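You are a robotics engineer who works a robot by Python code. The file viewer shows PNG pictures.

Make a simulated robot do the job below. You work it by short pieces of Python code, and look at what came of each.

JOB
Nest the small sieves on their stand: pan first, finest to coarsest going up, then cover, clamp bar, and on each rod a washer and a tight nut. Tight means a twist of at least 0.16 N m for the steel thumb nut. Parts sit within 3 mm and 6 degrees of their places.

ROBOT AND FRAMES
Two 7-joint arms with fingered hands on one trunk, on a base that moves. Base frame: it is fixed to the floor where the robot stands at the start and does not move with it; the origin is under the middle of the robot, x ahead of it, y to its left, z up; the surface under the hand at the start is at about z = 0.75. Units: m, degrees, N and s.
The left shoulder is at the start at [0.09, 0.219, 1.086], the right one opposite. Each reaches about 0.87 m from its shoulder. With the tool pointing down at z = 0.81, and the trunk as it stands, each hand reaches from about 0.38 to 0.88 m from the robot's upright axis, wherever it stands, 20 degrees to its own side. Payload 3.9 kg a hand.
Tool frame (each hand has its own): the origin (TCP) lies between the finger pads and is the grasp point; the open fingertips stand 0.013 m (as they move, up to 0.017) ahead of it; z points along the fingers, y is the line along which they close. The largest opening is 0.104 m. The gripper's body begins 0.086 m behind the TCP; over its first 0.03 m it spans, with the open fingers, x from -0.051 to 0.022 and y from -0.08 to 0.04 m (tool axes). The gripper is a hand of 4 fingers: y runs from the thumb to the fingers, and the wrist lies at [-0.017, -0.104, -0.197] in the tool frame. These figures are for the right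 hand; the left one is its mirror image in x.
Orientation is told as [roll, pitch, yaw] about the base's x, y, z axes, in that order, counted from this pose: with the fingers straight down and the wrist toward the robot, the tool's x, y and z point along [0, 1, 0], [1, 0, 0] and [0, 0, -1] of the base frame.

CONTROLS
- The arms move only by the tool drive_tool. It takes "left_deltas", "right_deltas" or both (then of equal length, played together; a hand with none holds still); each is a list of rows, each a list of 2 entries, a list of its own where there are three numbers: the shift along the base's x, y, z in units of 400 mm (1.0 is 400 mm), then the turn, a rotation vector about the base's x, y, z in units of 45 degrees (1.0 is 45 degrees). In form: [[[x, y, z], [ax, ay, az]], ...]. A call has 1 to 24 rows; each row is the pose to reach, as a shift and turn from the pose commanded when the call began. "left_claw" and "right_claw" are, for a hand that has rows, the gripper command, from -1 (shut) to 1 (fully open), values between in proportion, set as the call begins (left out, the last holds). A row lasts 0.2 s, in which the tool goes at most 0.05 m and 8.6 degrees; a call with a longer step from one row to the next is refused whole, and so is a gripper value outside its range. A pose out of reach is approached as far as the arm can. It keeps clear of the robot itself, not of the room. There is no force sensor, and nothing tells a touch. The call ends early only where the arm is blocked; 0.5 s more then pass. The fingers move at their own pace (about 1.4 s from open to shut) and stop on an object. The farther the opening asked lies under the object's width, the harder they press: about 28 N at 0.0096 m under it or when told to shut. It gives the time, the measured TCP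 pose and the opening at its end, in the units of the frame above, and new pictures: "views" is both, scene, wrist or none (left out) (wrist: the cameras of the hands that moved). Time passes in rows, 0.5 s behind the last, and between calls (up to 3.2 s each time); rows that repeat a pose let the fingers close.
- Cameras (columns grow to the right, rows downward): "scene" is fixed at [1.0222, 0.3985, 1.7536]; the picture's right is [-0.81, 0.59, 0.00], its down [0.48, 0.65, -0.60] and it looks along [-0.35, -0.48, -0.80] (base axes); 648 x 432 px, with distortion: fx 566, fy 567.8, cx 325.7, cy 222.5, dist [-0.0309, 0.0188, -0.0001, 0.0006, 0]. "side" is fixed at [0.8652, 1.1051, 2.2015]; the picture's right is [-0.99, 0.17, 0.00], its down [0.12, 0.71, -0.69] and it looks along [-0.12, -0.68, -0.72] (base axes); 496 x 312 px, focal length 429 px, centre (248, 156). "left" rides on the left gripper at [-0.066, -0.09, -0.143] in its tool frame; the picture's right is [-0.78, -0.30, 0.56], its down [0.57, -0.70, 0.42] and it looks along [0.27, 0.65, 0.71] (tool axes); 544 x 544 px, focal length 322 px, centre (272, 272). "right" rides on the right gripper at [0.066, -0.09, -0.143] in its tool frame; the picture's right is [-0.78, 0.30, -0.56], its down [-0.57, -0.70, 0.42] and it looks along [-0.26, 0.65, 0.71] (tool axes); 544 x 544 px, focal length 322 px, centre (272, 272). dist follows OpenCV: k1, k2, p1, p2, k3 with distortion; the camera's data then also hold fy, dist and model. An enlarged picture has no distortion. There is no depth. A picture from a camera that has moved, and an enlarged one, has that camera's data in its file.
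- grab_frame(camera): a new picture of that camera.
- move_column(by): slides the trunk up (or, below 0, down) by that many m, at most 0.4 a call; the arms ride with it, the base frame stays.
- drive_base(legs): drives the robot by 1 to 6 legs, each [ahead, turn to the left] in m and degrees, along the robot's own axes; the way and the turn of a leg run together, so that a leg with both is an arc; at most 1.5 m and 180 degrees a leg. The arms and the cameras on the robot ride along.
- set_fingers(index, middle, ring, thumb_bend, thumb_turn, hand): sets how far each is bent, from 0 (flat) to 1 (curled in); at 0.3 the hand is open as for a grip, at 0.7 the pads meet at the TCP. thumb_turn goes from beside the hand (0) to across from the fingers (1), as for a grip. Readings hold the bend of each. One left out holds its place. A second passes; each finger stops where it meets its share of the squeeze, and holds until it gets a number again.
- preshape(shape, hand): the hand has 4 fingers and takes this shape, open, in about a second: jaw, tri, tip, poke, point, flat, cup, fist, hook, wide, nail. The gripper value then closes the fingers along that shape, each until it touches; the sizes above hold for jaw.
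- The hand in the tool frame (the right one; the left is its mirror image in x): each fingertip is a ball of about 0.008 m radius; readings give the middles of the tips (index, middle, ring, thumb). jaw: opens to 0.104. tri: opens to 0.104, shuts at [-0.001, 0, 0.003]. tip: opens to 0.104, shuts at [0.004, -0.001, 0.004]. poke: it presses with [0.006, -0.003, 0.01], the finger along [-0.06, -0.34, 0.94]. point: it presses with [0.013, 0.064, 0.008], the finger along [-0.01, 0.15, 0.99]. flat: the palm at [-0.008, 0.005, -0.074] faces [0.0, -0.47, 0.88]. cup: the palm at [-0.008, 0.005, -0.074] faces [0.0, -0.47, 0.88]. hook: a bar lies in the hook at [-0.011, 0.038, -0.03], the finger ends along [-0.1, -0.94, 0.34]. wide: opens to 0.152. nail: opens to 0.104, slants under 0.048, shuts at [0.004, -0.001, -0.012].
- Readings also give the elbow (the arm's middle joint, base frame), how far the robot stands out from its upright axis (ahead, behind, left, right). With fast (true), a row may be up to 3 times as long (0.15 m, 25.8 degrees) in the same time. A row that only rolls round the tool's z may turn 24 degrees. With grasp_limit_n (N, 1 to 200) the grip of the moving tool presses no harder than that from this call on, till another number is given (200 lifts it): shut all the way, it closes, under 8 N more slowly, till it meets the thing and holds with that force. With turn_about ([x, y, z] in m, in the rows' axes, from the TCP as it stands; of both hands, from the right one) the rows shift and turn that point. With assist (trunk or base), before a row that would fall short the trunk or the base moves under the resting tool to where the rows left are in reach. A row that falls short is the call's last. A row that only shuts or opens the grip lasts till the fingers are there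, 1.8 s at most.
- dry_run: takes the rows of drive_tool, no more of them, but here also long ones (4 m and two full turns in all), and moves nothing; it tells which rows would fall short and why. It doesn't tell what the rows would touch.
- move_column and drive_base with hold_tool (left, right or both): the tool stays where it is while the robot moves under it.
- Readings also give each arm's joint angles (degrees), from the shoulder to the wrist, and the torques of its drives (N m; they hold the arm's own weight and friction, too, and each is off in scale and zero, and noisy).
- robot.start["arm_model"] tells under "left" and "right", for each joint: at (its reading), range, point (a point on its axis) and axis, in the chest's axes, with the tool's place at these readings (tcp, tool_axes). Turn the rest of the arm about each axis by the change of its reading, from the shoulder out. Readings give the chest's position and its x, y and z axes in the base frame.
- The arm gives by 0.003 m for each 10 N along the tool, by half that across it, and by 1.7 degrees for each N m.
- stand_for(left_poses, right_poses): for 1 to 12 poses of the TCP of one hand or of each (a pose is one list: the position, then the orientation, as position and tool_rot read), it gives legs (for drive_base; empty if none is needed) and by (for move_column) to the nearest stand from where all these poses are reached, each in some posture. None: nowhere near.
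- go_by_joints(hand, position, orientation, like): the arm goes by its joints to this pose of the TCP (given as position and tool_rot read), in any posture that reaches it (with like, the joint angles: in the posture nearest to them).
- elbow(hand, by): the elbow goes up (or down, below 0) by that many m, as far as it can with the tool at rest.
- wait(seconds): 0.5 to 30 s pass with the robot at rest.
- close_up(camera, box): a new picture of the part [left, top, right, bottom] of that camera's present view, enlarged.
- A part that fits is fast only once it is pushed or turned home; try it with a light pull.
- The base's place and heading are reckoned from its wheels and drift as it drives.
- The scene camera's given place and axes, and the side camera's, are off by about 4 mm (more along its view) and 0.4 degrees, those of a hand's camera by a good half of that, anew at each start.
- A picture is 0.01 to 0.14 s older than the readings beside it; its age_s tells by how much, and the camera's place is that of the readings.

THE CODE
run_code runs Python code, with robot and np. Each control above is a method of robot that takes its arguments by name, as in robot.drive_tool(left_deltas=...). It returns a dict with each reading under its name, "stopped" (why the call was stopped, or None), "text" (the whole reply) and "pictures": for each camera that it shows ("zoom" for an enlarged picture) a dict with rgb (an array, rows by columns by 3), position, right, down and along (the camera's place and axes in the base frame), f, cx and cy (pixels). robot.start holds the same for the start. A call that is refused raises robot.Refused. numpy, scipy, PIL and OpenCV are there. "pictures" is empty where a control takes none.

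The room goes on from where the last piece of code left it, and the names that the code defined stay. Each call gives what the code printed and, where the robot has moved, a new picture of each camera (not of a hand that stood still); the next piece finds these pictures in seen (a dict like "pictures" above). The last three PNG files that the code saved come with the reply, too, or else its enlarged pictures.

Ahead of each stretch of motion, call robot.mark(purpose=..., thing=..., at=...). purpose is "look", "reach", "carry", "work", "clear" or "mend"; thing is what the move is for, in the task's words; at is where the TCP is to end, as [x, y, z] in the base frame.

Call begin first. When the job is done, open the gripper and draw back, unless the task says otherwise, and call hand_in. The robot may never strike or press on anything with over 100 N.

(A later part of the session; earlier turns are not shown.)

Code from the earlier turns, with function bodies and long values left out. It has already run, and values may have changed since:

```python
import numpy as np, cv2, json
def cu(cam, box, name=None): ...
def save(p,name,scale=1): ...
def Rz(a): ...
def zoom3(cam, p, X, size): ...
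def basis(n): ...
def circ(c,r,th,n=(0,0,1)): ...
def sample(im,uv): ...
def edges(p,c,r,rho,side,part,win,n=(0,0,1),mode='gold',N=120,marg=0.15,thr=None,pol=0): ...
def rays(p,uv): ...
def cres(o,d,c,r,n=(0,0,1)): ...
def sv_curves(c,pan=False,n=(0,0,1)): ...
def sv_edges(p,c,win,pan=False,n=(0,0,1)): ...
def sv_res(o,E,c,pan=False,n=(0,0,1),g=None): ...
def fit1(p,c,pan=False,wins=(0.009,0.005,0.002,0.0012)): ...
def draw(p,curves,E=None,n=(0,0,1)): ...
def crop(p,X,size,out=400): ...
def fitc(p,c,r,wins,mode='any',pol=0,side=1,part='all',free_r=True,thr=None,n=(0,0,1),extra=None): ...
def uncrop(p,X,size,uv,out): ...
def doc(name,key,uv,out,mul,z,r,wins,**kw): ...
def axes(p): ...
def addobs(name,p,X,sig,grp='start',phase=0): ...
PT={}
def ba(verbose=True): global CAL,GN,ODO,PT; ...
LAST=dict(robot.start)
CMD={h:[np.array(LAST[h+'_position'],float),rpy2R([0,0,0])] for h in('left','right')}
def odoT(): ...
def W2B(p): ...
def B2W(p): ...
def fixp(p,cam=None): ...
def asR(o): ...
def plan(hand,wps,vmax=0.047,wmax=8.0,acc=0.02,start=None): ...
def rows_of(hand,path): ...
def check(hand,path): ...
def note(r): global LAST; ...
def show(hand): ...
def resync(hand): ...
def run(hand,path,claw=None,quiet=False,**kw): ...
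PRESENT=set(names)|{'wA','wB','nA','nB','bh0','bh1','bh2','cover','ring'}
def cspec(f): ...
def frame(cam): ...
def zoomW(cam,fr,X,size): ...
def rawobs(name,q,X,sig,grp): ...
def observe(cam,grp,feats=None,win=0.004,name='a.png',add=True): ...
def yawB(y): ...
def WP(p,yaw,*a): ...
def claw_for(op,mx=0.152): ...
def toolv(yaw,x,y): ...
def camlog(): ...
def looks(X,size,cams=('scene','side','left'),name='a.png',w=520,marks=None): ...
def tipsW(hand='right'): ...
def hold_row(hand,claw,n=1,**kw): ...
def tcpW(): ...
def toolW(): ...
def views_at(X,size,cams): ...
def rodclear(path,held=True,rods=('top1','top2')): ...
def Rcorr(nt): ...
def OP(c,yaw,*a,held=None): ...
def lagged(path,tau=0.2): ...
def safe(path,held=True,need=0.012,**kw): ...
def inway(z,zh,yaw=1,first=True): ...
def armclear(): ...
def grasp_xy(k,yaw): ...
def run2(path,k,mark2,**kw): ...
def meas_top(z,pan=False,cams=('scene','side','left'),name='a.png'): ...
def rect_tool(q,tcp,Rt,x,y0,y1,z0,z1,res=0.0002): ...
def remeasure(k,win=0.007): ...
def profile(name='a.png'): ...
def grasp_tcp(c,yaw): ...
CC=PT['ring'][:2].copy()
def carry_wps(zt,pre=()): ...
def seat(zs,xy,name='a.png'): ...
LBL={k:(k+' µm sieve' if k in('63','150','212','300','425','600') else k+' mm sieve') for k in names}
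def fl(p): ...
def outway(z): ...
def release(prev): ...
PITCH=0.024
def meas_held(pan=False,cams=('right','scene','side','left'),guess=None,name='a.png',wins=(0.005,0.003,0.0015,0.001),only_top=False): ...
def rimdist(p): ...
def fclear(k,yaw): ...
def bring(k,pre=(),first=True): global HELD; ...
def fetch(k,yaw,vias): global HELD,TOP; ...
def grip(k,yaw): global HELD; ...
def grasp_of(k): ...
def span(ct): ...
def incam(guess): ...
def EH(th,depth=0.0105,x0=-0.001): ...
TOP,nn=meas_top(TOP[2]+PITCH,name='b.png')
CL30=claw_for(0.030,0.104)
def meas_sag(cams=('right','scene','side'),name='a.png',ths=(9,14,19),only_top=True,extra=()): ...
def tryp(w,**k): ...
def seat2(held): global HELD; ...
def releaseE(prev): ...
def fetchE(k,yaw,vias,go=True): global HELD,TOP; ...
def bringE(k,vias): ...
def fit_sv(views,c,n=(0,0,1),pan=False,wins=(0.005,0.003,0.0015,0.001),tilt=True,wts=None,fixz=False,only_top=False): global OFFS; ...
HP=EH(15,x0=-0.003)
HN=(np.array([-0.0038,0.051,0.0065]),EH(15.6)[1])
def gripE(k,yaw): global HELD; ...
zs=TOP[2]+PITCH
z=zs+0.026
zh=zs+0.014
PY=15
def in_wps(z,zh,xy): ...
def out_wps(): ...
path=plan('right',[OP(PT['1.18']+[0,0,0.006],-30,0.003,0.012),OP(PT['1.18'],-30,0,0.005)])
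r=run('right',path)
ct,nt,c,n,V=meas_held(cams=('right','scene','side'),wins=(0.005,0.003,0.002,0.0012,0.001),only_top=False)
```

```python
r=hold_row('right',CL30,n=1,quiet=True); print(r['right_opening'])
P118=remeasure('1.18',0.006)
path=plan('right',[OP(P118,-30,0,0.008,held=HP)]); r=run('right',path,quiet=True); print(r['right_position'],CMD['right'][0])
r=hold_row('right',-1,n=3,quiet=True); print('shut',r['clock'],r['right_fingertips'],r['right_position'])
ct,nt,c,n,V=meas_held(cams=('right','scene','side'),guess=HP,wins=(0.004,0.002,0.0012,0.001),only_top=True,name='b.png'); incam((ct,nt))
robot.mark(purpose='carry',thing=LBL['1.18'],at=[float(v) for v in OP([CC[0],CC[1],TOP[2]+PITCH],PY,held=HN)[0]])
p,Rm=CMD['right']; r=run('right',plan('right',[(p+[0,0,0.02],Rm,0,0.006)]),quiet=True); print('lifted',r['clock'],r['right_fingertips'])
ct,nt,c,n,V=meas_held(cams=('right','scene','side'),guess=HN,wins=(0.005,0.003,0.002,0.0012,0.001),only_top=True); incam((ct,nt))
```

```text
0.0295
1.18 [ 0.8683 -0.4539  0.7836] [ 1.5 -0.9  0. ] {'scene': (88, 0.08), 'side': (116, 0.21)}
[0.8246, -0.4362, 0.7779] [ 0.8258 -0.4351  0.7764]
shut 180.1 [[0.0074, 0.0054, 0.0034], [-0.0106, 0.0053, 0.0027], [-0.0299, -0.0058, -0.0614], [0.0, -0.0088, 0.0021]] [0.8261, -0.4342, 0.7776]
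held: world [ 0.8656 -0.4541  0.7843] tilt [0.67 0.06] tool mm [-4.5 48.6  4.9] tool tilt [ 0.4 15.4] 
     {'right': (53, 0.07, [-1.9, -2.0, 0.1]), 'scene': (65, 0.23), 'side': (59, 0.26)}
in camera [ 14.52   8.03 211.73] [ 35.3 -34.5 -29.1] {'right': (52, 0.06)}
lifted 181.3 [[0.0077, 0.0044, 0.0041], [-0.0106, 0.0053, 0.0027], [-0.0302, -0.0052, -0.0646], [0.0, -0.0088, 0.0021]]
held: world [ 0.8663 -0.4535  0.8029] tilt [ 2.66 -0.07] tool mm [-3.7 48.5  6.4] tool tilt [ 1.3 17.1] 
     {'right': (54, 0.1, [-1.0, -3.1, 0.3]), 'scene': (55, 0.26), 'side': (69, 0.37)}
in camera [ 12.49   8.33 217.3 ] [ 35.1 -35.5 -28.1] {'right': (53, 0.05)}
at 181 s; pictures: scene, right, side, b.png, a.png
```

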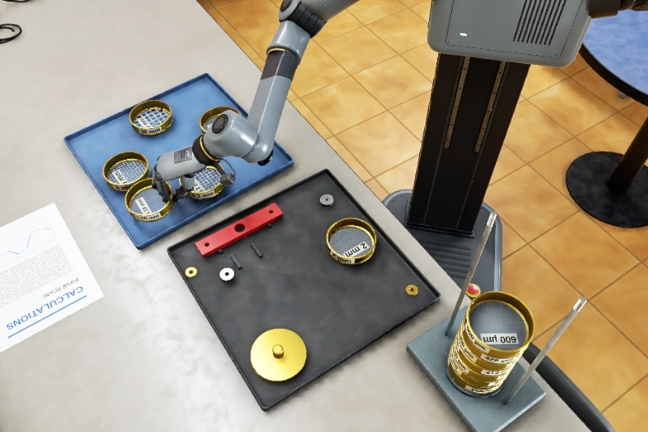

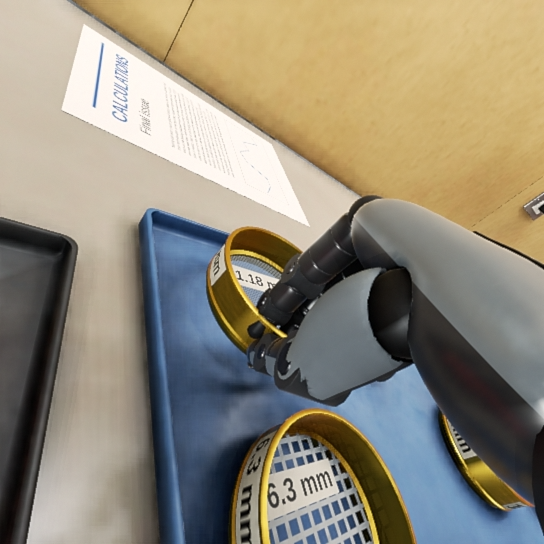

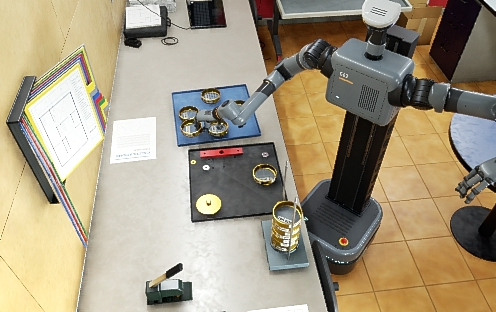

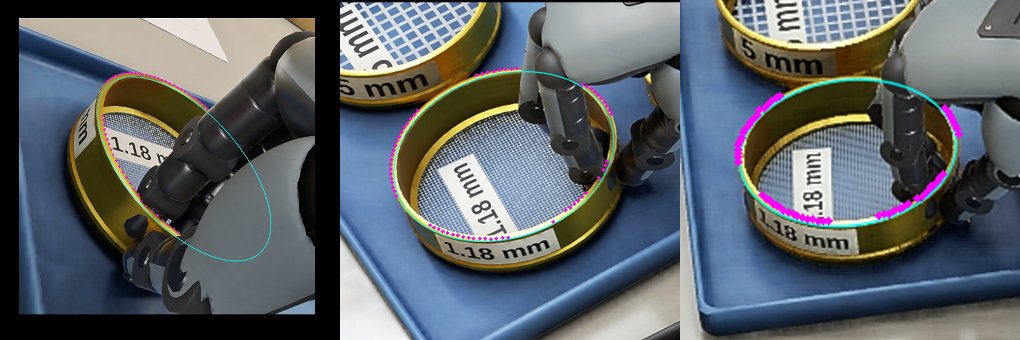

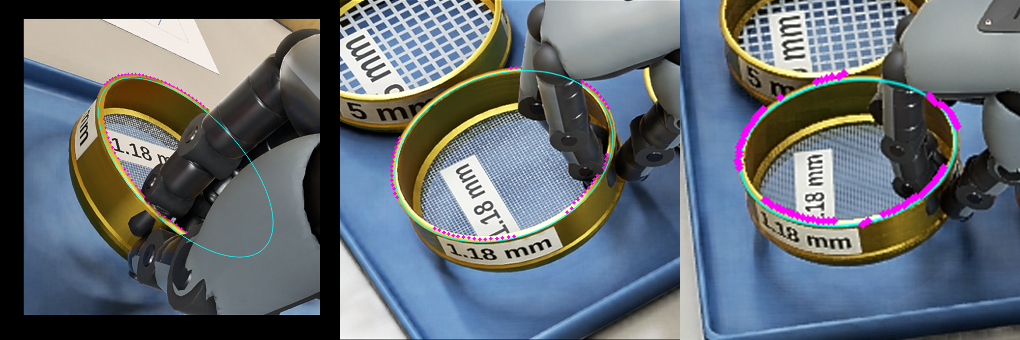

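```python
def pinchpic():
    return cu('right',[215,280,306,371])['rgb']
im1=pinchpic()
p,Rm=CMD['right']; r=run('right',plan('right',[(p+[0,0,0.025],Rm,0,0.005)]),quiet=True); print('lifted',r['clock'],r['right_fingertips'])
im2=pinchpic()
ct,nt,c,n,V=meas_held(cams=('right','scene','side'),guess=(ct,nt),wins=(0.005,0.003,0.002,0.0012,0.001),only_top=True); incam((ct,nt))
save(np.hstack([im1,im2]),'b.png')
```

```text
lifted 182.8 [[0.0077, 0.0044, 0.0041], [-0.0106, 0.0053, 0.0027], [-0.0302, -0.0052, -0.0646], [0.0, -0.0088, 0.0021]]
held: world [ 0.8659 -0.4537  0.8279] tilt [2.59 0.14] tool mm [-4.1 48.3  6.3] tool tilt [ 1.4 16.9] 
     {'right': (53, 0.12, [-0.7, -2.3, -0.1]), 'scene': (73, 0.13), 'side': (82, 0.26)}
in camera [ 12.45   8.29 217.43] [ 35.1 -35.5 -28.2] {'right': (53, 0.06)}
at 183 s; pictures: scene, right, side, a.png, b.png
```

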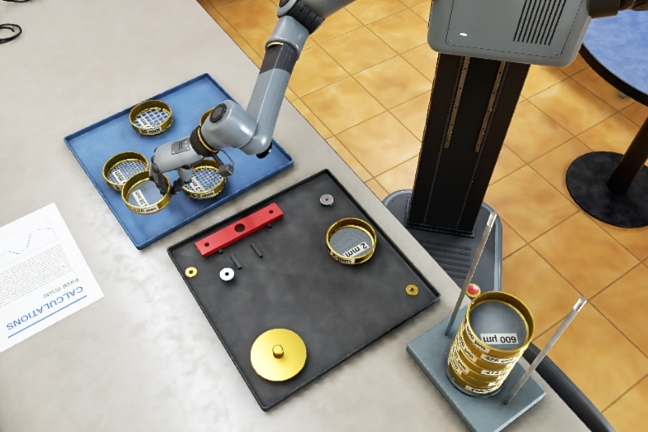

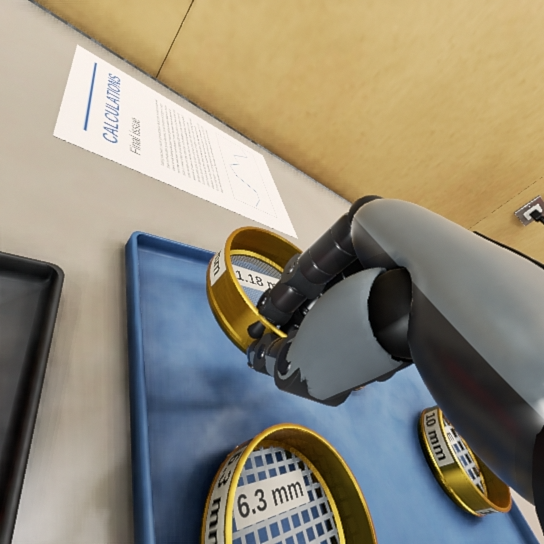

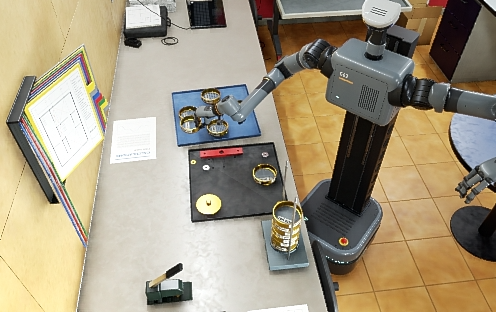

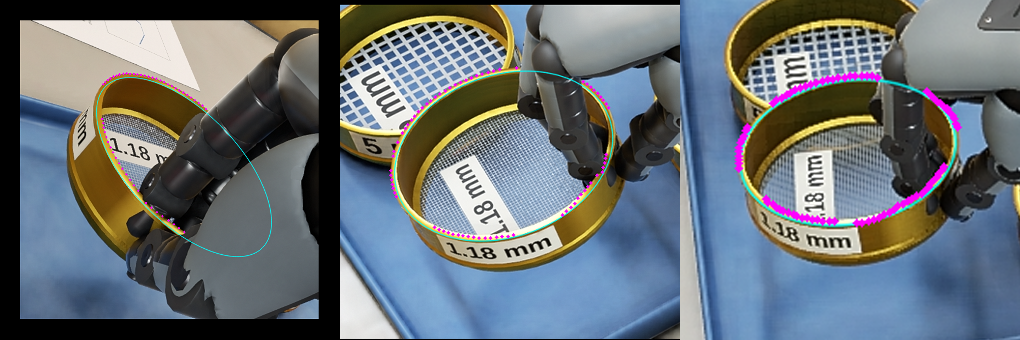

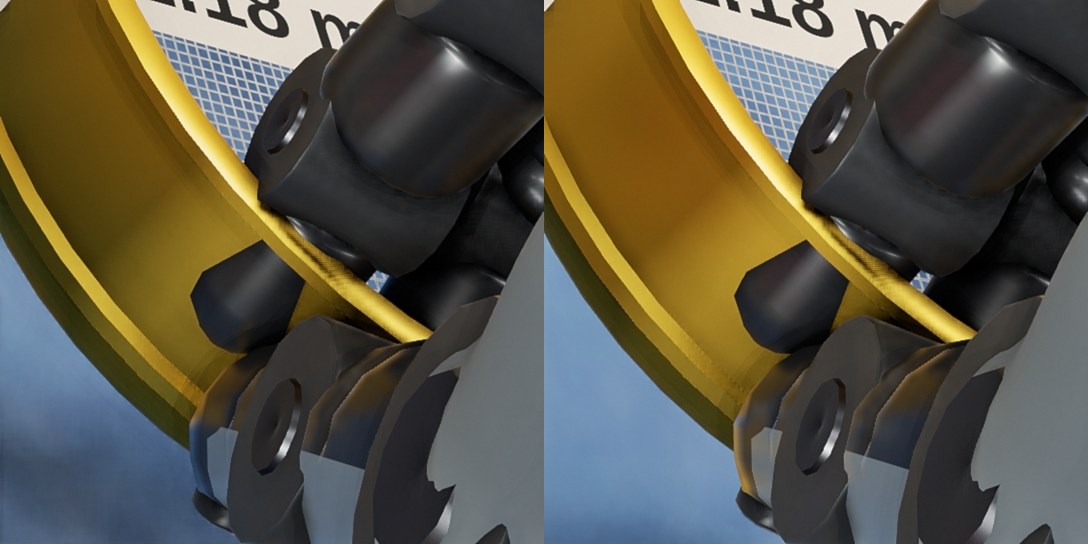

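```python
HELD=(ct+[0,0.0015,0],nt)
z0=LAST['chest position'][2]
r=note(robot.move_column(by=0.14)); dz=r['chest position'][2]-z0; print(dz,r['right_position'],r['left_position'])
for h in CMD: CMD[h][0]=CMD[h][0]+[0,0,0.14]
show('right'); incam(HELD)
bringE('1.18',[([0.85,-0.22,0.99],0,0.12),([0.70,0.03,None],22,0.1)])
```

```text
0.14169999999999994 [0.8254, -0.4358, 0.9623] [0.0733, 0.4393, 1.3793]
t 185.1 right [ 0.8254 -0.4358  0.9623] [0.0, -15.3, -30.7] cmd [ 0.8258 -0.4351  0.9614] [  0.  -15.  -30.5] open 0.0 
  q [-24.9, 45.1, 4.2, 102.3, -8.7, -67.5, 88.1] elbow [0.3898, -0.5447, 1.1652] chest [0.1223, -0.2162, 1.3587] stopped None
in camera [ 12.38   8.47 217.43] [ 34.9 -35.7 -28. ] {'right': (52, 0.05)}
24 rows; clear (0.0203, 'top1', 22, 15) (0.016, 'top1', 22, 15) every row is in reach
t 190.4 right [0.5242 0.224  0.9955] [1.6, -17.1, 14.2] cmd [0.5245 0.2237 0.994 ] [  1.5 -17.2  14.2] open 0.0 
  q [35.4, -1.5, -57.6, 71.7, -25.3, -89.7, 92.0] elbow [0.4207, -0.1826, 1.1261] chest [0.1219, -0.216, 1.3582] stopped None
[np.float64(0.189), np.float64(0.249)]
held: world [0.5683 0.2391 0.9994] tilt [ 0.92 -1.  ] tool mm [-4.  49.7  9.6] tool tilt [ 0.2 17.5] 
     {'right': (50, 0.1, [0.3, -0.1, 0.9]), 'scene': (57, 0.03), 'side': (51, 0.11), 'left': (58, 0.06, [-0.9, 0.2, -1.0])}
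off at skirt [0.3401 0.828 ]
4 rows; clear (0.0213, 'top1', 3, 15) (0.0213, 'top2', 0, 15) every row is in reach
held: world [0.5673 0.2389 0.9894] tilt [-0.05 -0.06] tool mm [-3.2 49.7  8.5] tool tilt [ 0.2 17.5] 
     {'right': (49, 0.09, [0.4, -1.1, -1.9]), 'scene': (53, 0.04), 'side': (57, 0.12), 'left': (56, 0.06, [-1.3, 0.1, -1.4])}
seated, from axis mm [-0.3  0.2  0.8] read-cmd z 0.3
at 192 s; pictures: scene, right, left, side, c.png
```

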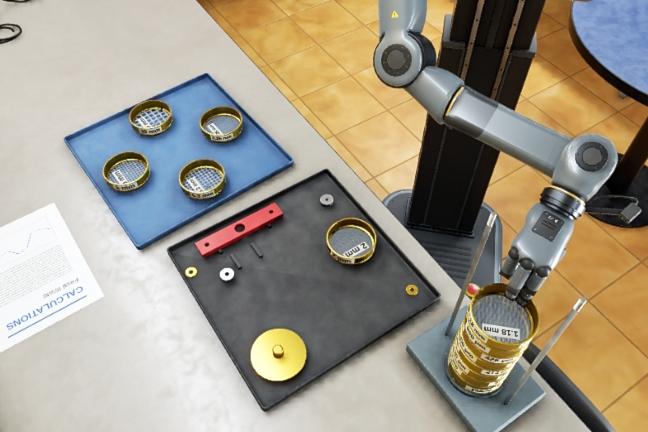

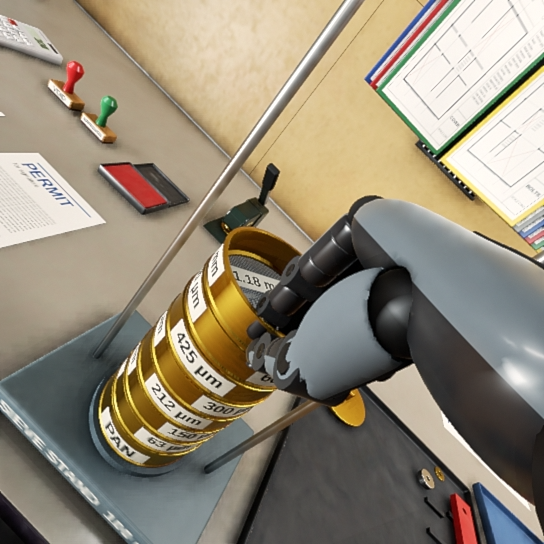

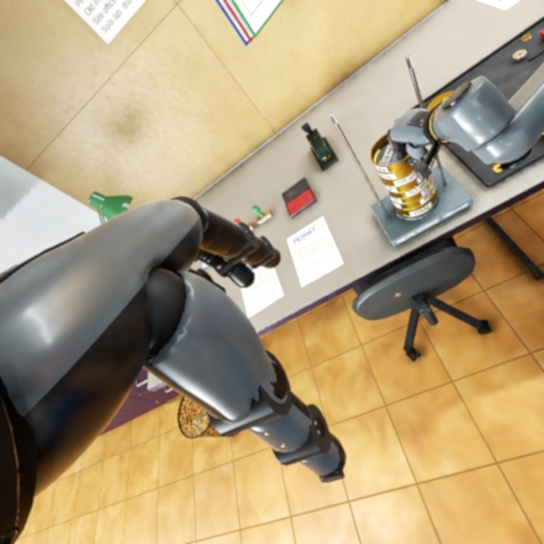

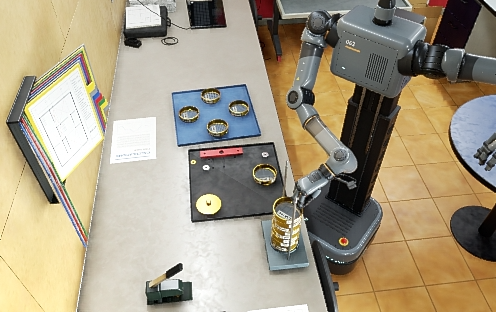

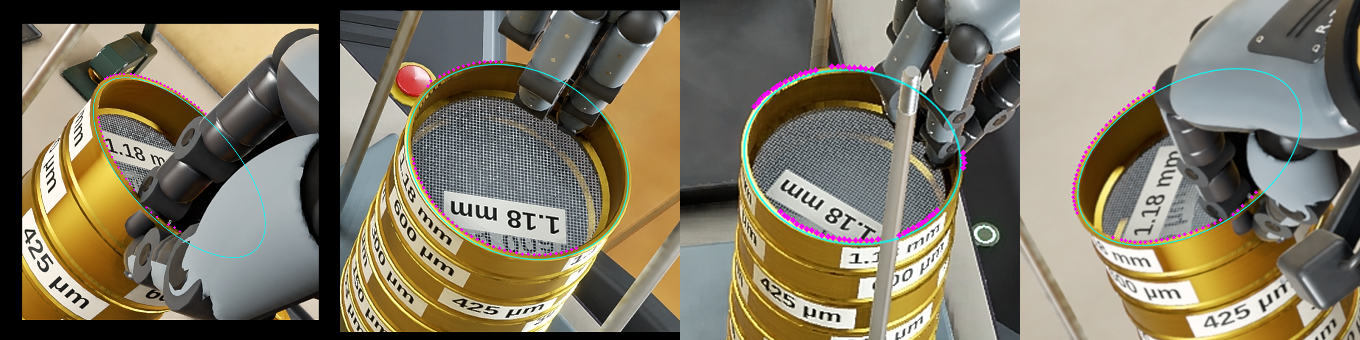

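```python
HP=EH(15.5,depth=0.0115,x0=-0.003); HN=(np.array([-0.0038,0.0505,0.006]),EH(16)[1])
def gripE(k,yaw):
    global HELD
    r=hold_row('right',-1,n=3,quiet=True); print('shut',r['clock'],r['right_fingertips'],r['right_position'])
    robot.mark(purpose='carry',thing=LBL[k],at=[float(v) for v in OP([CC[0],CC[1],TOP[2]+PITCH],PY,held=HN)[0]])
    p,Rm=CMD['right']; r=run('right',plan('right',[(p+[0,0,0.01],Rm,0.002,0.006),(p+[0,0,0.052],Rm,0,0.02)]),quiet=True); print('lifted',r['right_fingertips'])
    PRESENT.discard(k)
    ct,nt,c,n,V=meas_held(cams=('right','scene','side'),guess=HN,wins=(0.005,0.003,0.002,0.0012,0.001),only_top=True); v=incam((ct,nt))
    if np.linalg.norm(ct-HN[0])>0.007 or np.degrees(np.linalg.norm(nt-HN[1]))>6 or v[2]>219.5e-3: raise RuntimeError('odd hold')
    m=(nt+HN[1]); HELD=((ct+2*HN[0])/3,m/np.linalg.norm(m))
fetchE('2',40,[([0.57,0.0,0.97],35,0.08)],go=False)
releaseE('1.18')
fetchE('2',40,[([0.57,0.0,0.97],35,0.08)])
```

```text
16 rows; clear (0.0239, 'top1', 1, 5) (0.0238, 'top1', 1, 5) every row is in reach
open 0.0311 [0.0098, 0.0226, 0.0041] [0.0001, -0.0234, 0.002]
16 rows; clear (0.0239, 'top1', 1, 5) (0.0238, 'top1', 1, 5) every row is in reach
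t 196.6 right [ 0.5318 -0.1533  0.7754] [-0.3, -15.9, 39.5] cmd [ 0.5338 -0.153   0.7755] [  0.  -15.5  39.5] open 0.031 
  q [-5.8, 55.4, -67.9, 94.5, -60.1, -46.4, 124.8] elbow [0.4587, -0.5137, 1.1702] chest [0.121, -0.2163, 1.3576] stopped None
top of stack [0.5672 0.2387 0.9885] off [-0.4  0.  -0.1] tilt [-0.13 -0.05] {'scene': (53, 0.03), 'side': (75, 0.1), 'left': (99, 0.07, [-0.5, 0.8, -1.2])}
shut 199.2 [[0.007, 0.0055, 0.0043], [-0.011, 0.0054, 0.003], [-0.03, -0.0071, -0.0603], [-0.0001, -0.0091, 0.0013]] [0.532, -0.1534, 0.7756]
lifted [[0.007, 0.0055, 0.0043], [-0.011, 0.0054, 0.003], [-0.0307, -0.0059, -0.064], [-0.0001, -0.0091, 0.0013]]
held: world [ 0.5706 -0.1165  0.8354] tilt [1.62 1.09] tool mm [-2.  49.7  5.6] tool tilt [-0.2 17.2] 
     {'right': (51, 0.08, [1.2, 1.4, -1.1]), 'scene': (88, 0.08), 'side': (68, 0.12)}
in camera [ 11.94   6.2  215.75] [ 36.1 -35.  -27.6] {'right': (50, 0.05)}
at 201 s; pictures: scene, right, side, b.png, a.png
```

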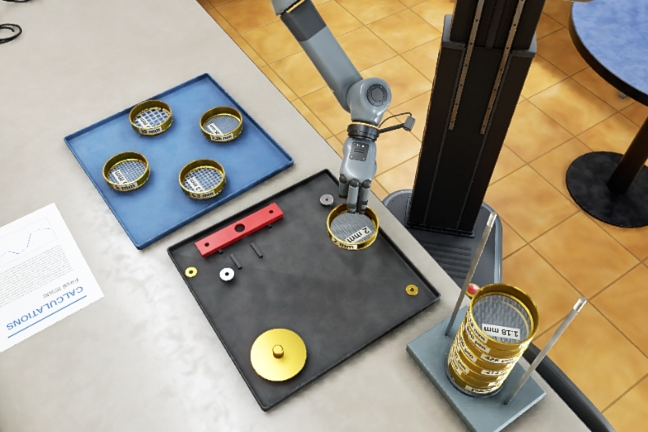

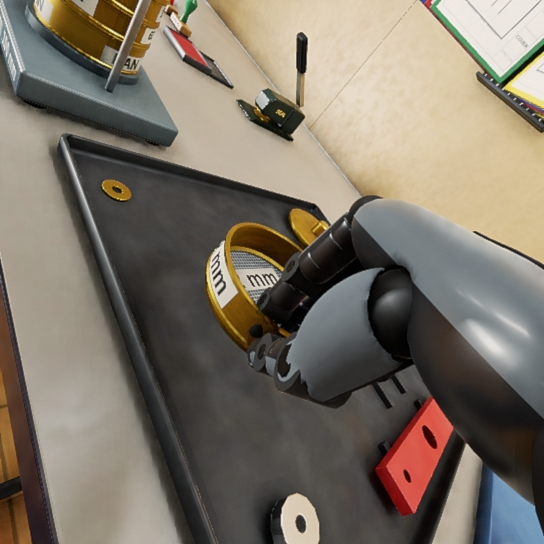

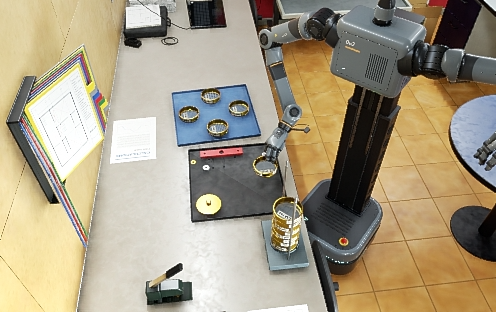

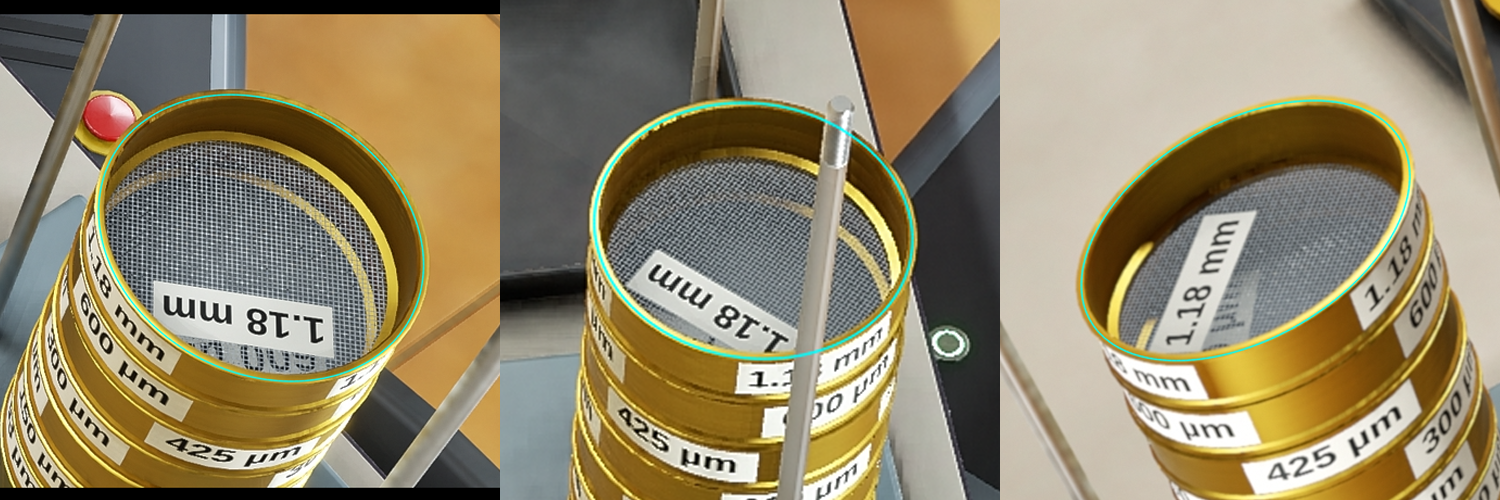

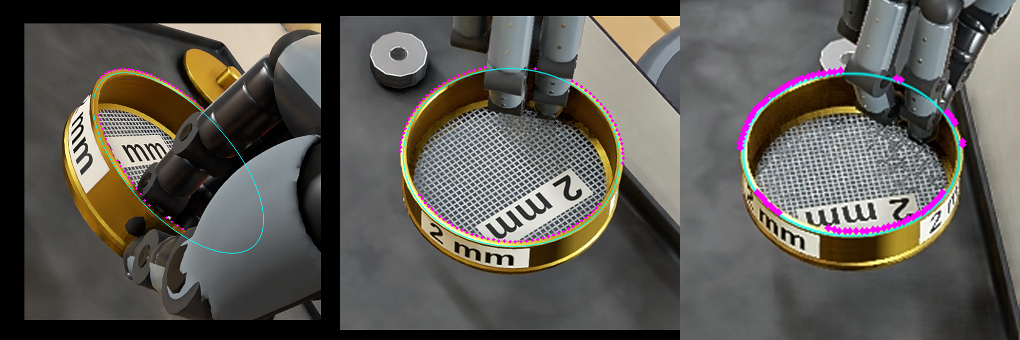

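```python
bringE('2',[([0.56,0.0,1.0],35,0.08)])
v=[([0.66,0.0,1.02],20,0.1),([0.76,-0.30,0.93],-10,0.15)]
fetchE('3.35',-40,v,go=False)
releaseE('2')
fetchE('3.35',-40,v)
```

```text
16 rows; clear (0.0203, 'top1', 14, 15) (0.016, 'top1', 14, 15) every row is in reach
t 204.2 right [0.5238 0.2216 1.0188] [-0.2, -16.9, 14.6] cmd [0.5241 0.2227 1.0176] [ -0.1 -16.7  14.5] open 0.0001 
  q [37.6, -1.0, -57.5, 74.3, -22.9, -93.8, 89.3] elbow [0.4296, -0.174, 1.1344] chest [0.1205, -0.2158, 1.3572] stopped None
[np.float64(0.188), np.float64(0.248)]
held: world [0.5674 0.2389 1.025 ] tilt [ 1.21 -0.3 ] tool mm [-3.  50.1  7.4] tool tilt [-0.7 17.5] 
     {'right': (48, 0.1, [0.3, -0.7, -0.8]), 'scene': (56, 0.04), 'side': (51, 0.12), 'left': (57, 0.04, [-1.0, -0.1, -1.2])}
off at skirt [-0.379   0.3868]
4 rows; clear (0.0213, 'top1', 3, 15) (0.0213, 'top1', 5, 15) every row is in reach
held: world [0.567  0.2377 1.0128] tilt [ 0.21 -0.14] tool mm [-3.3 49.3  6.5] tool tilt [-0.9 17.7] 
     {'right': (47, 0.09, [1.6, -0.9, 0.4]), 'scene': (58, 0.06), 'side': (53, 0.11), 'left': (56, 0.07, [-0.8, 0.4, -1.0])}
seated, from axis mm [-0.6 -1.   0.3] read-cmd z 0.7
26 rows; clear (0.0239, 'top1', 1, 5) (0.0239, 'top1', 1, 5) every row is in reach
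open 0.0319 [0.0087, 0.0229, 0.0043] [-0.0005, -0.0242, 0.0012]
26 rows; clear (0.0239, 'top1', 1, 5) (0.0239, 'top1', 1, 5) every row is in reach
t 212.9 right [ 0.5739 -0.5577  0.7766] [0.0, -15.7, -40.6] cmd [ 0.5745 -0.5572  0.7754] [  0.  -15.5 -40.5] open 0.0322 
  q [-48.5, 47.4, -23.6, 90.7, -36.8, -59.5, 146.7] elbow [0.3006, -0.6002, 1.2239] chest [0.1209, -0.2162, 1.3568] stopped None
top of stack [0.5674 0.2378 1.0124] off [-0.2 -0.8 -0. ] tilt [-0.13 -0.05] {'scene': (57, 0.04), 'side': (68, 0.1), 'left': (98, 0.08, [-0.5, 0.6, -1.1])}
shut 215.0 [[0.007, 0.0068, 0.0042], [-0.0109, 0.0058, 0.0048], [-0.0305, -0.0067, -0.0588], [-0.0004, -0.0092, 0.0021]] [0.5737, -0.558, 0.7767]
lifted [[0.007, 0.0068, 0.0042], [-0.0111, 0.0054, 0.0028], [-0.0298, -0.0039, -0.0639], [0.0005, -0.0073, 0.0027]]
held: world [ 0.6107 -0.5842  0.8358] tilt [ 0.27 -2.48] tool mm [-3.5 48.8  4.8] tool tilt [-1.7 17. ] 
     {'right': (41, 0.1, [-2.7, -3.7, -0.7]), 'scene': (89, 0.16), 'side': (79, 0.65)}
in camera [ 15.14   8.02 212.3 ] [ 37.3 -34.  -27.1] {'right': (38, 0.07)}
at 216 s; pictures: scene, right, side, c.png, b.png, a.png
```

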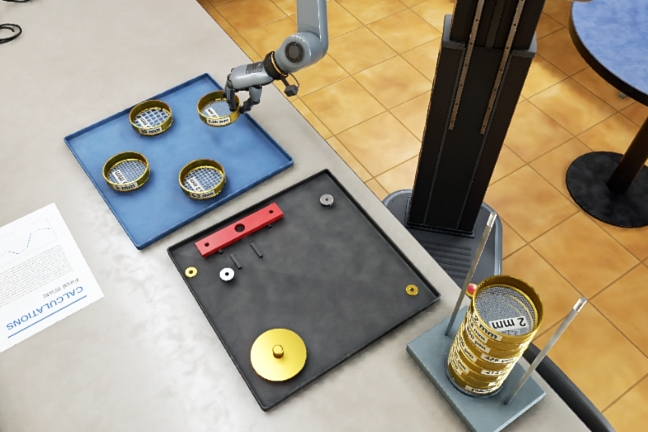

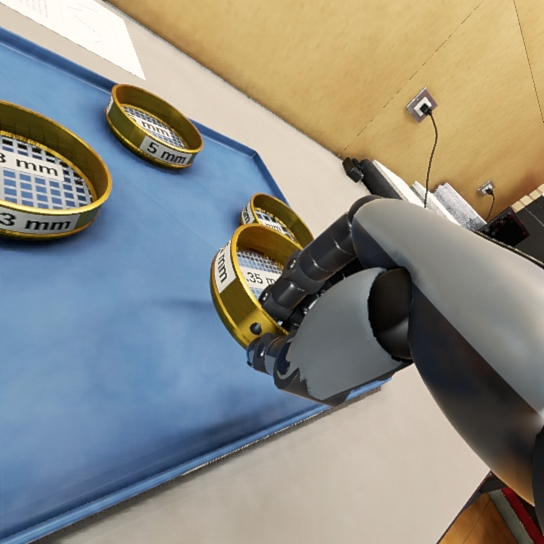

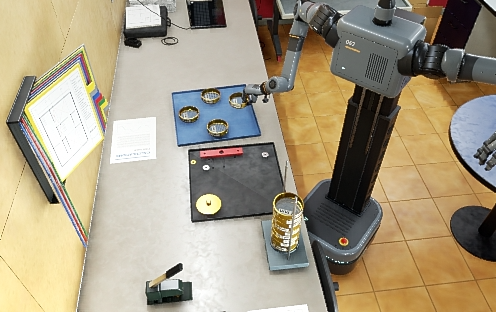

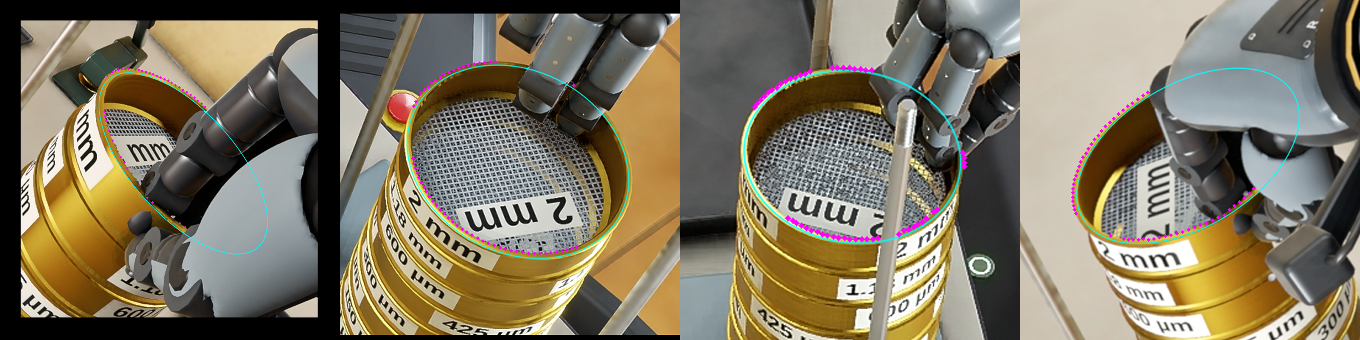

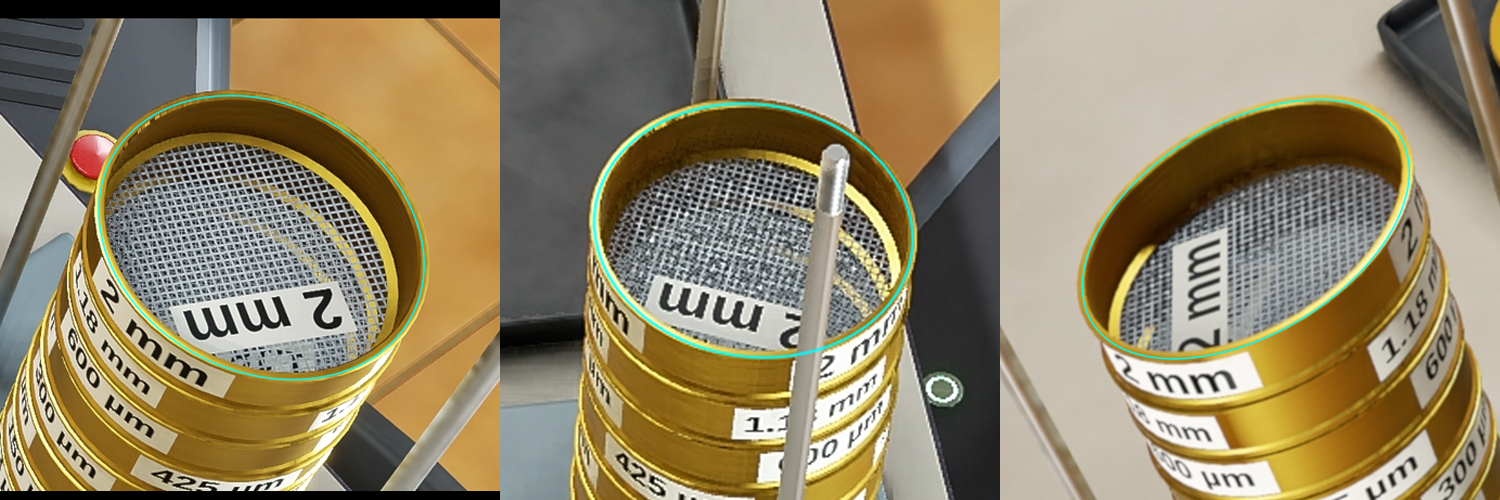

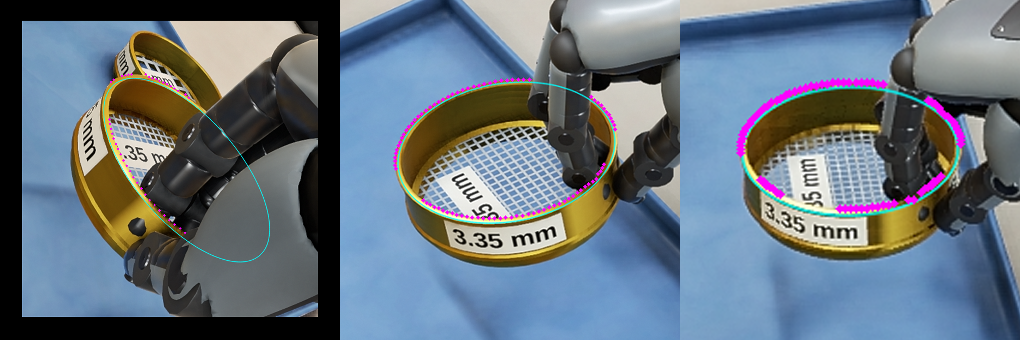

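```python
BIAS=np.array([0.0003,0.0])
bringE('3.35',[([0.77,-0.30,0.97],-10,0.15),([0.67,0.02,None],22,0.1)])
v=[([0.68,0.0,1.04],20,0.1),([0.83,-0.30,0.94],-5,0.15)]
fetchE('5',-20,v,go=False)
releaseE('3.35')
fetchE('5',-20,v)
```

```text
26 rows; clear (0.0195, 'top1', 24, 15) (0.015, 'top1', 24, 15) every row is in reach
t 222.5 right [0.5244 0.2221 1.0421] [-1.0, -16.7, 14.6] cmd [0.5245 0.2224 1.0414] [ -0.9 -16.7  14.6] open 0.0 
  q [40.7, -0.1, -57.8, 76.8, -19.7, -97.8, 88.1] elbow [0.4385, -0.1666, 1.1439] chest [0.1204, -0.2157, 1.3575] stopped None
[np.float64(0.19), np.float64(0.251)]
held: world [0.5687 0.2373 1.0488] tilt [ 0.9  -1.46] tool mm [-4.5 50.6  7.5] tool tilt [-2.5 16.9] 
     {'right': (39, 0.1, [0.7, -2.0, -0.2]), 'scene': (56, 0.04), 'side': (51, 0.11), 'left': (56, 0.04, [-1.1, 0.1, -1.3])}
off at skirt [0.927  0.2387]
4 rows; clear (0.0205, 'top1', 0, 15) (0.0205, 'top1', 0, 15) every row is in reach
held: world [0.5675 0.2387 1.0367] tilt [-0.06 -0.35] tool mm [-4.4 50.4  6.9] tool tilt [-2.8 16.7] 
     {'right': (40, 0.08, [0.5, -1.2, -0.5]), 'scene': (55, 0.04), 'side': (53, 0.13), 'left': (52, 0.03, [-1.0, 0.1, -1.2])}
seated, from axis mm [-0.1  0.   0.3] read-cmd z 2.4
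27 rows; clear (0.0275, 'top1', 1, 5) (0.0274, 'top1', 2, 3) every row is in reach
open 0.0325 [0.0086, 0.0228, 0.0044] [-0.0001, -0.0238, 0.0021]
27 rows; clear (0.0275, 'top1', 1, 5) (0.0274, 'top1', 2, 3) every row is in reach
t 231.8 right [ 0.8198 -0.5697  0.7769] [-0.2, -15.4, -20.4] cmd [ 0.8208 -0.5698  0.7754] [ -0.  -15.5 -20.5] open 0.0326 
  q [-19.6, 45.9, -8.6, 49.6, -46.2, -17.9, 130.6] elbow [0.406, -0.5313, 1.1592] chest [0.1212, -0.2171, 1.3589] stopped None
top of stack [0.5669 0.2386 1.0363] off [-0.7 -0.  -0.1] tilt [-0.07 -0.02] {'scene': (55, 0.03), 'side': (61, 0.13), 'left': (96, 0.09, [-0.5, 0.7, -1.0])}
shut 234.8 [[0.0068, 0.0071, 0.0032], [-0.0112, 0.007, 0.0033], [-0.03, -0.0063, -0.0625], [0.0002, -0.0089, 0.0024]] [0.8198, -0.57, 0.7758]
lifted [[0.0068, 0.0071, 0.0032], [-0.0112, 0.007, 0.0033], [-0.0306, -0.0048, -0.0638], [0.0002, -0.0089, 0.0024]]
held: world [ 0.8682 -0.5789  0.8362] tilt [ 1.63 -0.91] tool mm [-1.3 49.7  4.7] tool tilt [-0.3 17.1] 
     {'right': (55, 0.08, [-0.4, -2.9, 1.2]), 'scene': (75, 0.08), 'side': (83, 0.17)}
in camera [ 12.2    5.14 217.52] [ 36.3 -34.2 -28.1] {'right': (56, 0.04)}
at 236 s; pictures: scene, right, side, c.png, b.png, a.png
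```

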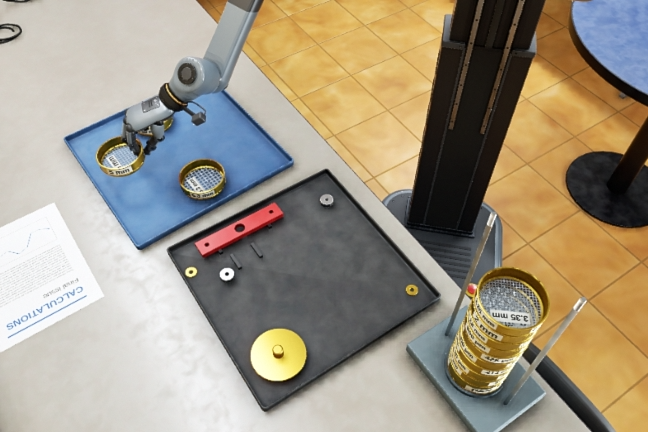

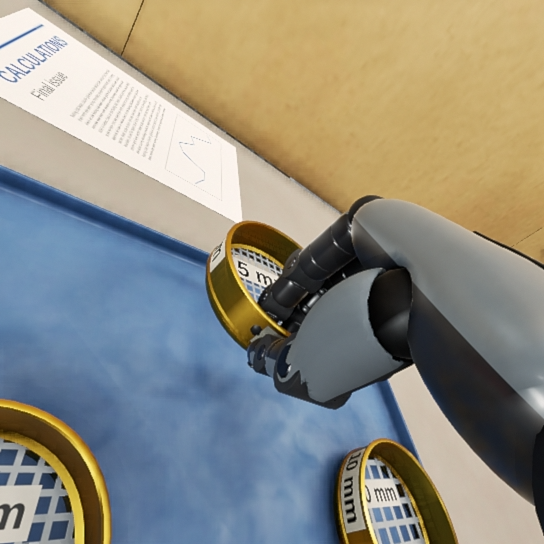

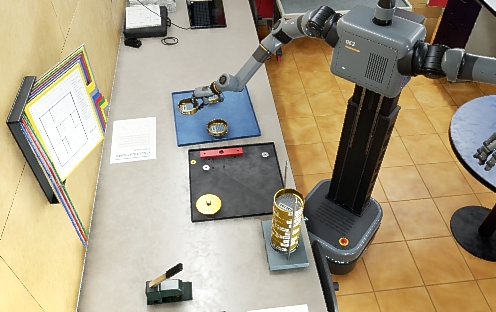

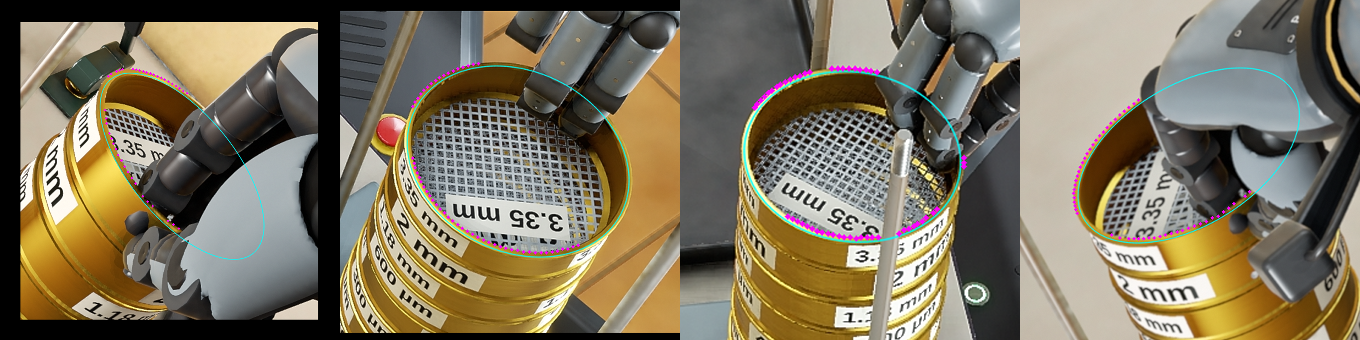

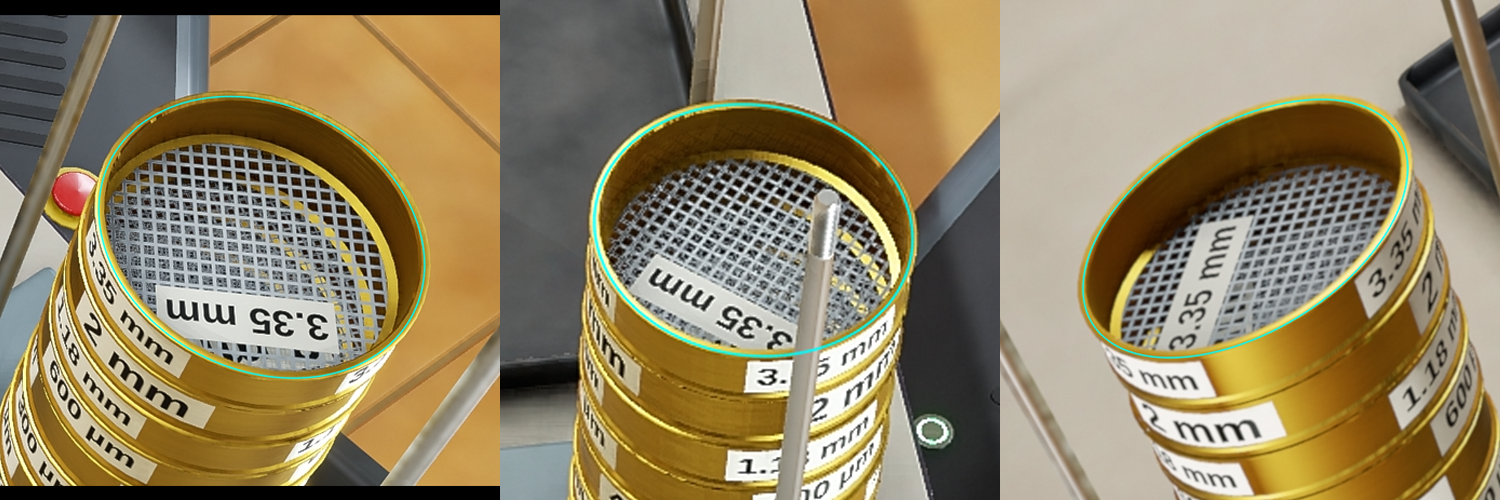

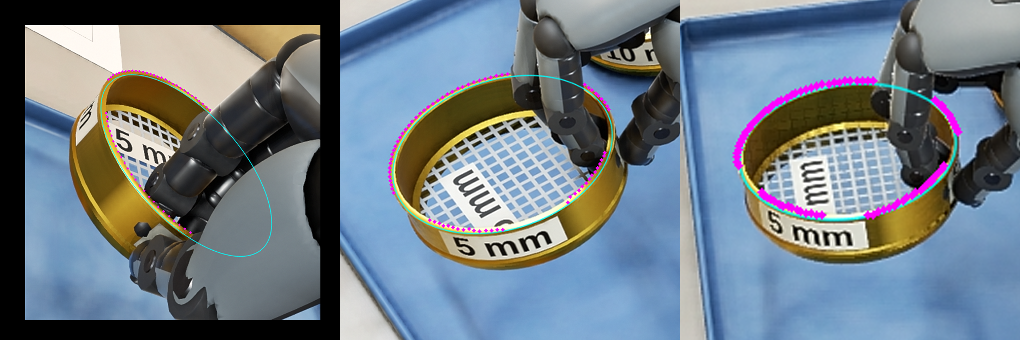

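```python
zs=TOP[2]+PITCH
def over_wps(zh,xy):
    return [OP([0.80,-0.17,1.10],10,0.12),OP([0.63,0.09,1.212],22,0.07),OP([xy[0],xy[1],1.212],PY,0.025,0.035),OP([xy[0],xy[1],zh],PY,0,0.025)]
tryp(over_wps(zs+0.014,TOP))
z=zs+0.026
tryp([OP([0.83,-0.28,0.98],-5,0.15),OP([0.68,0.02,z],22,0.1)]+in_wps(z,zs+0.014,TOP));
```

```text
29 (0.0163, 'top1', 23, 15) (0.0064, 'top1', 24, 15) every row is in reach
27 (0.0203, 'top1', 25, 15) (0.0159, 'top1', 26, 15) every row is in reach
at 236 s; pictures: scene, side
```

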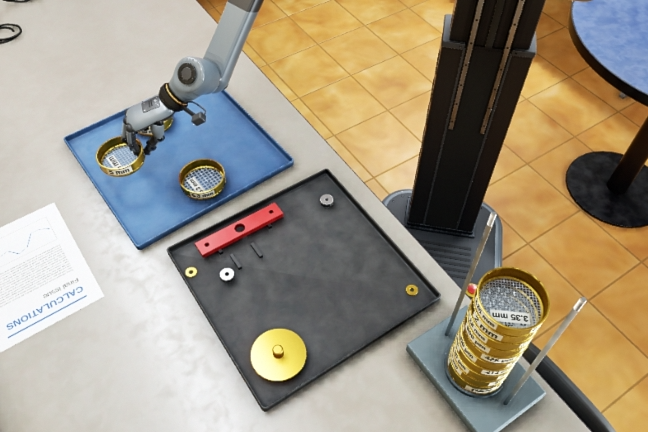

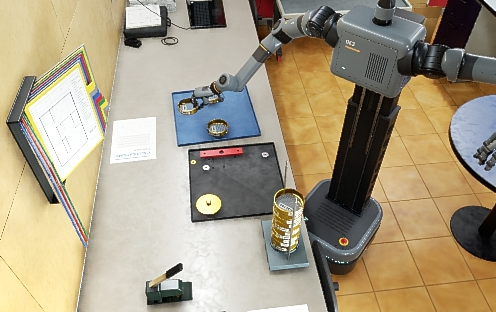

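```python
BIAS=np.array([0.0006,0.0])
bringE('5',[([0.83,-0.28,0.98],-5,0.15),([0.68,0.02,None],22,0.1)])
v=[([0.66,0.0,1.06],20,0.1),([0.76,-0.25,0.94],0,0.12)]
fetchE('6.3',-15,v,go=False)
releaseE('5')
fetchE('6.3',-15,v)
```

```text
27 rows; clear (0.0203, 'top1', 25, 15) (0.0159, 'top1', 26, 15) every row is in reach
t 243.3 right [0.5225 0.2228 1.0658] [-0.5, -16.7, 14.6] cmd [0.5239 0.2224 1.0653] [ -0.2 -16.7  14.5] open 0.0021 
  q [43.3, 1.7, -58.3, 80.3, -16.3, -100.6, 88.1] elbow [0.4507, -0.1631, 1.1542] chest [0.1213, -0.2153, 1.3575] stopped None
[np.float64(0.194), np.float64(0.258)]
held: world [0.5671 0.2407 1.0739] tilt [ 0.48 -0.95] tool mm [-1.  50.8  6.2] tool tilt [-1.2 16.6] 
     {'right': (32, 0.08, [0.4, -0.4, -1.1]), 'scene': (53, 0.04), 'side': (51, 0.13), 'left': (55, 0.05, [-0.7, -0.9, -0.9])}
off at skirt [-0.0328  2.5253]
4 rows; clear (0.02, 'top2', 0, 15) (0.0198, 'top2', 0, 15) every row is in reach
held: world [0.5666 0.2381 1.0613] tilt [-0.33 -0.14] tool mm [-1.2 49.6  4.5] tool tilt [-1.2 16.3] 
     {'right': (37, 0.06, [1.0, -1.3, 0.5]), 'scene': (53, 0.03), 'side': (57, 0.09), 'left': (56, 0.05, [-0.3, -0.3, -0.7])}
seated, from axis mm [-1.  -0.6  1. ] read-cmd z 0.8
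24 rows; clear (0.0225, 'top1', 0, 5) (0.0225, 'top1', 0, 5) every row is in reach
open 0.03 [0.0096, 0.0221, 0.0045] [-0.0004, -0.0248, 0.0026]
24 rows; clear (0.0225, 'top1', 0, 5) (0.0225, 'top1', 0, 5) every row is in reach
t 251.7 right [ 0.6902 -0.4483  0.7752] [0.1, -15.5, -15.3] cmd [ 0.6903 -0.447   0.7754] [  0.  -15.5 -15.5] open 0.0296 
  q [-31.8, 54.7, -30.1, 84.3, -40.4, -46.9, 137.5] elbow [0.3817, -0.5778, 1.2044] chest [0.1209, -0.2154, 1.3584] stopped None
top of stack [0.5672 0.2381 1.0603] off [-0.4 -0.6 -0. ] tilt [-0.11  0.13] {'scene': (52, 0.03), 'side': (56, 0.11), 'left': (96, 0.07, [-0.1, -0.4, -0.4])}
shut 253.8 [[0.0076, 0.0075, 0.0041], [-0.0103, 0.0071, 0.0037], [-0.03, -0.007, -0.0591], [0.0001, -0.0063, 0.0021]] [0.6903, -0.4482, 0.7752]
lifted [[0.0076, 0.0075, 0.0041], [-0.0103, 0.0071, 0.0037], [-0.0303, -0.0044, -0.0634], [0.0001, -0.0063, 0.0021]]
held: world [ 0.7386 -0.4577  0.8342] tilt [ 1.56 -0.83] tool mm [-5.5 50.9  7.1] tool tilt [-0.4 17. ] 
     {'right': (49, 0.06, [-2.1, -0.3, 3.0]), 'scene': (75, 0.24), 'side': (79, 0.1)}
in camera [ 14.48   5.86 216.67] [ 36.2 -34.1 -28.5] {'right': (49, 0.02)}
at 255 s; pictures: scene, right, side, c.png, b.png, a.png
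```

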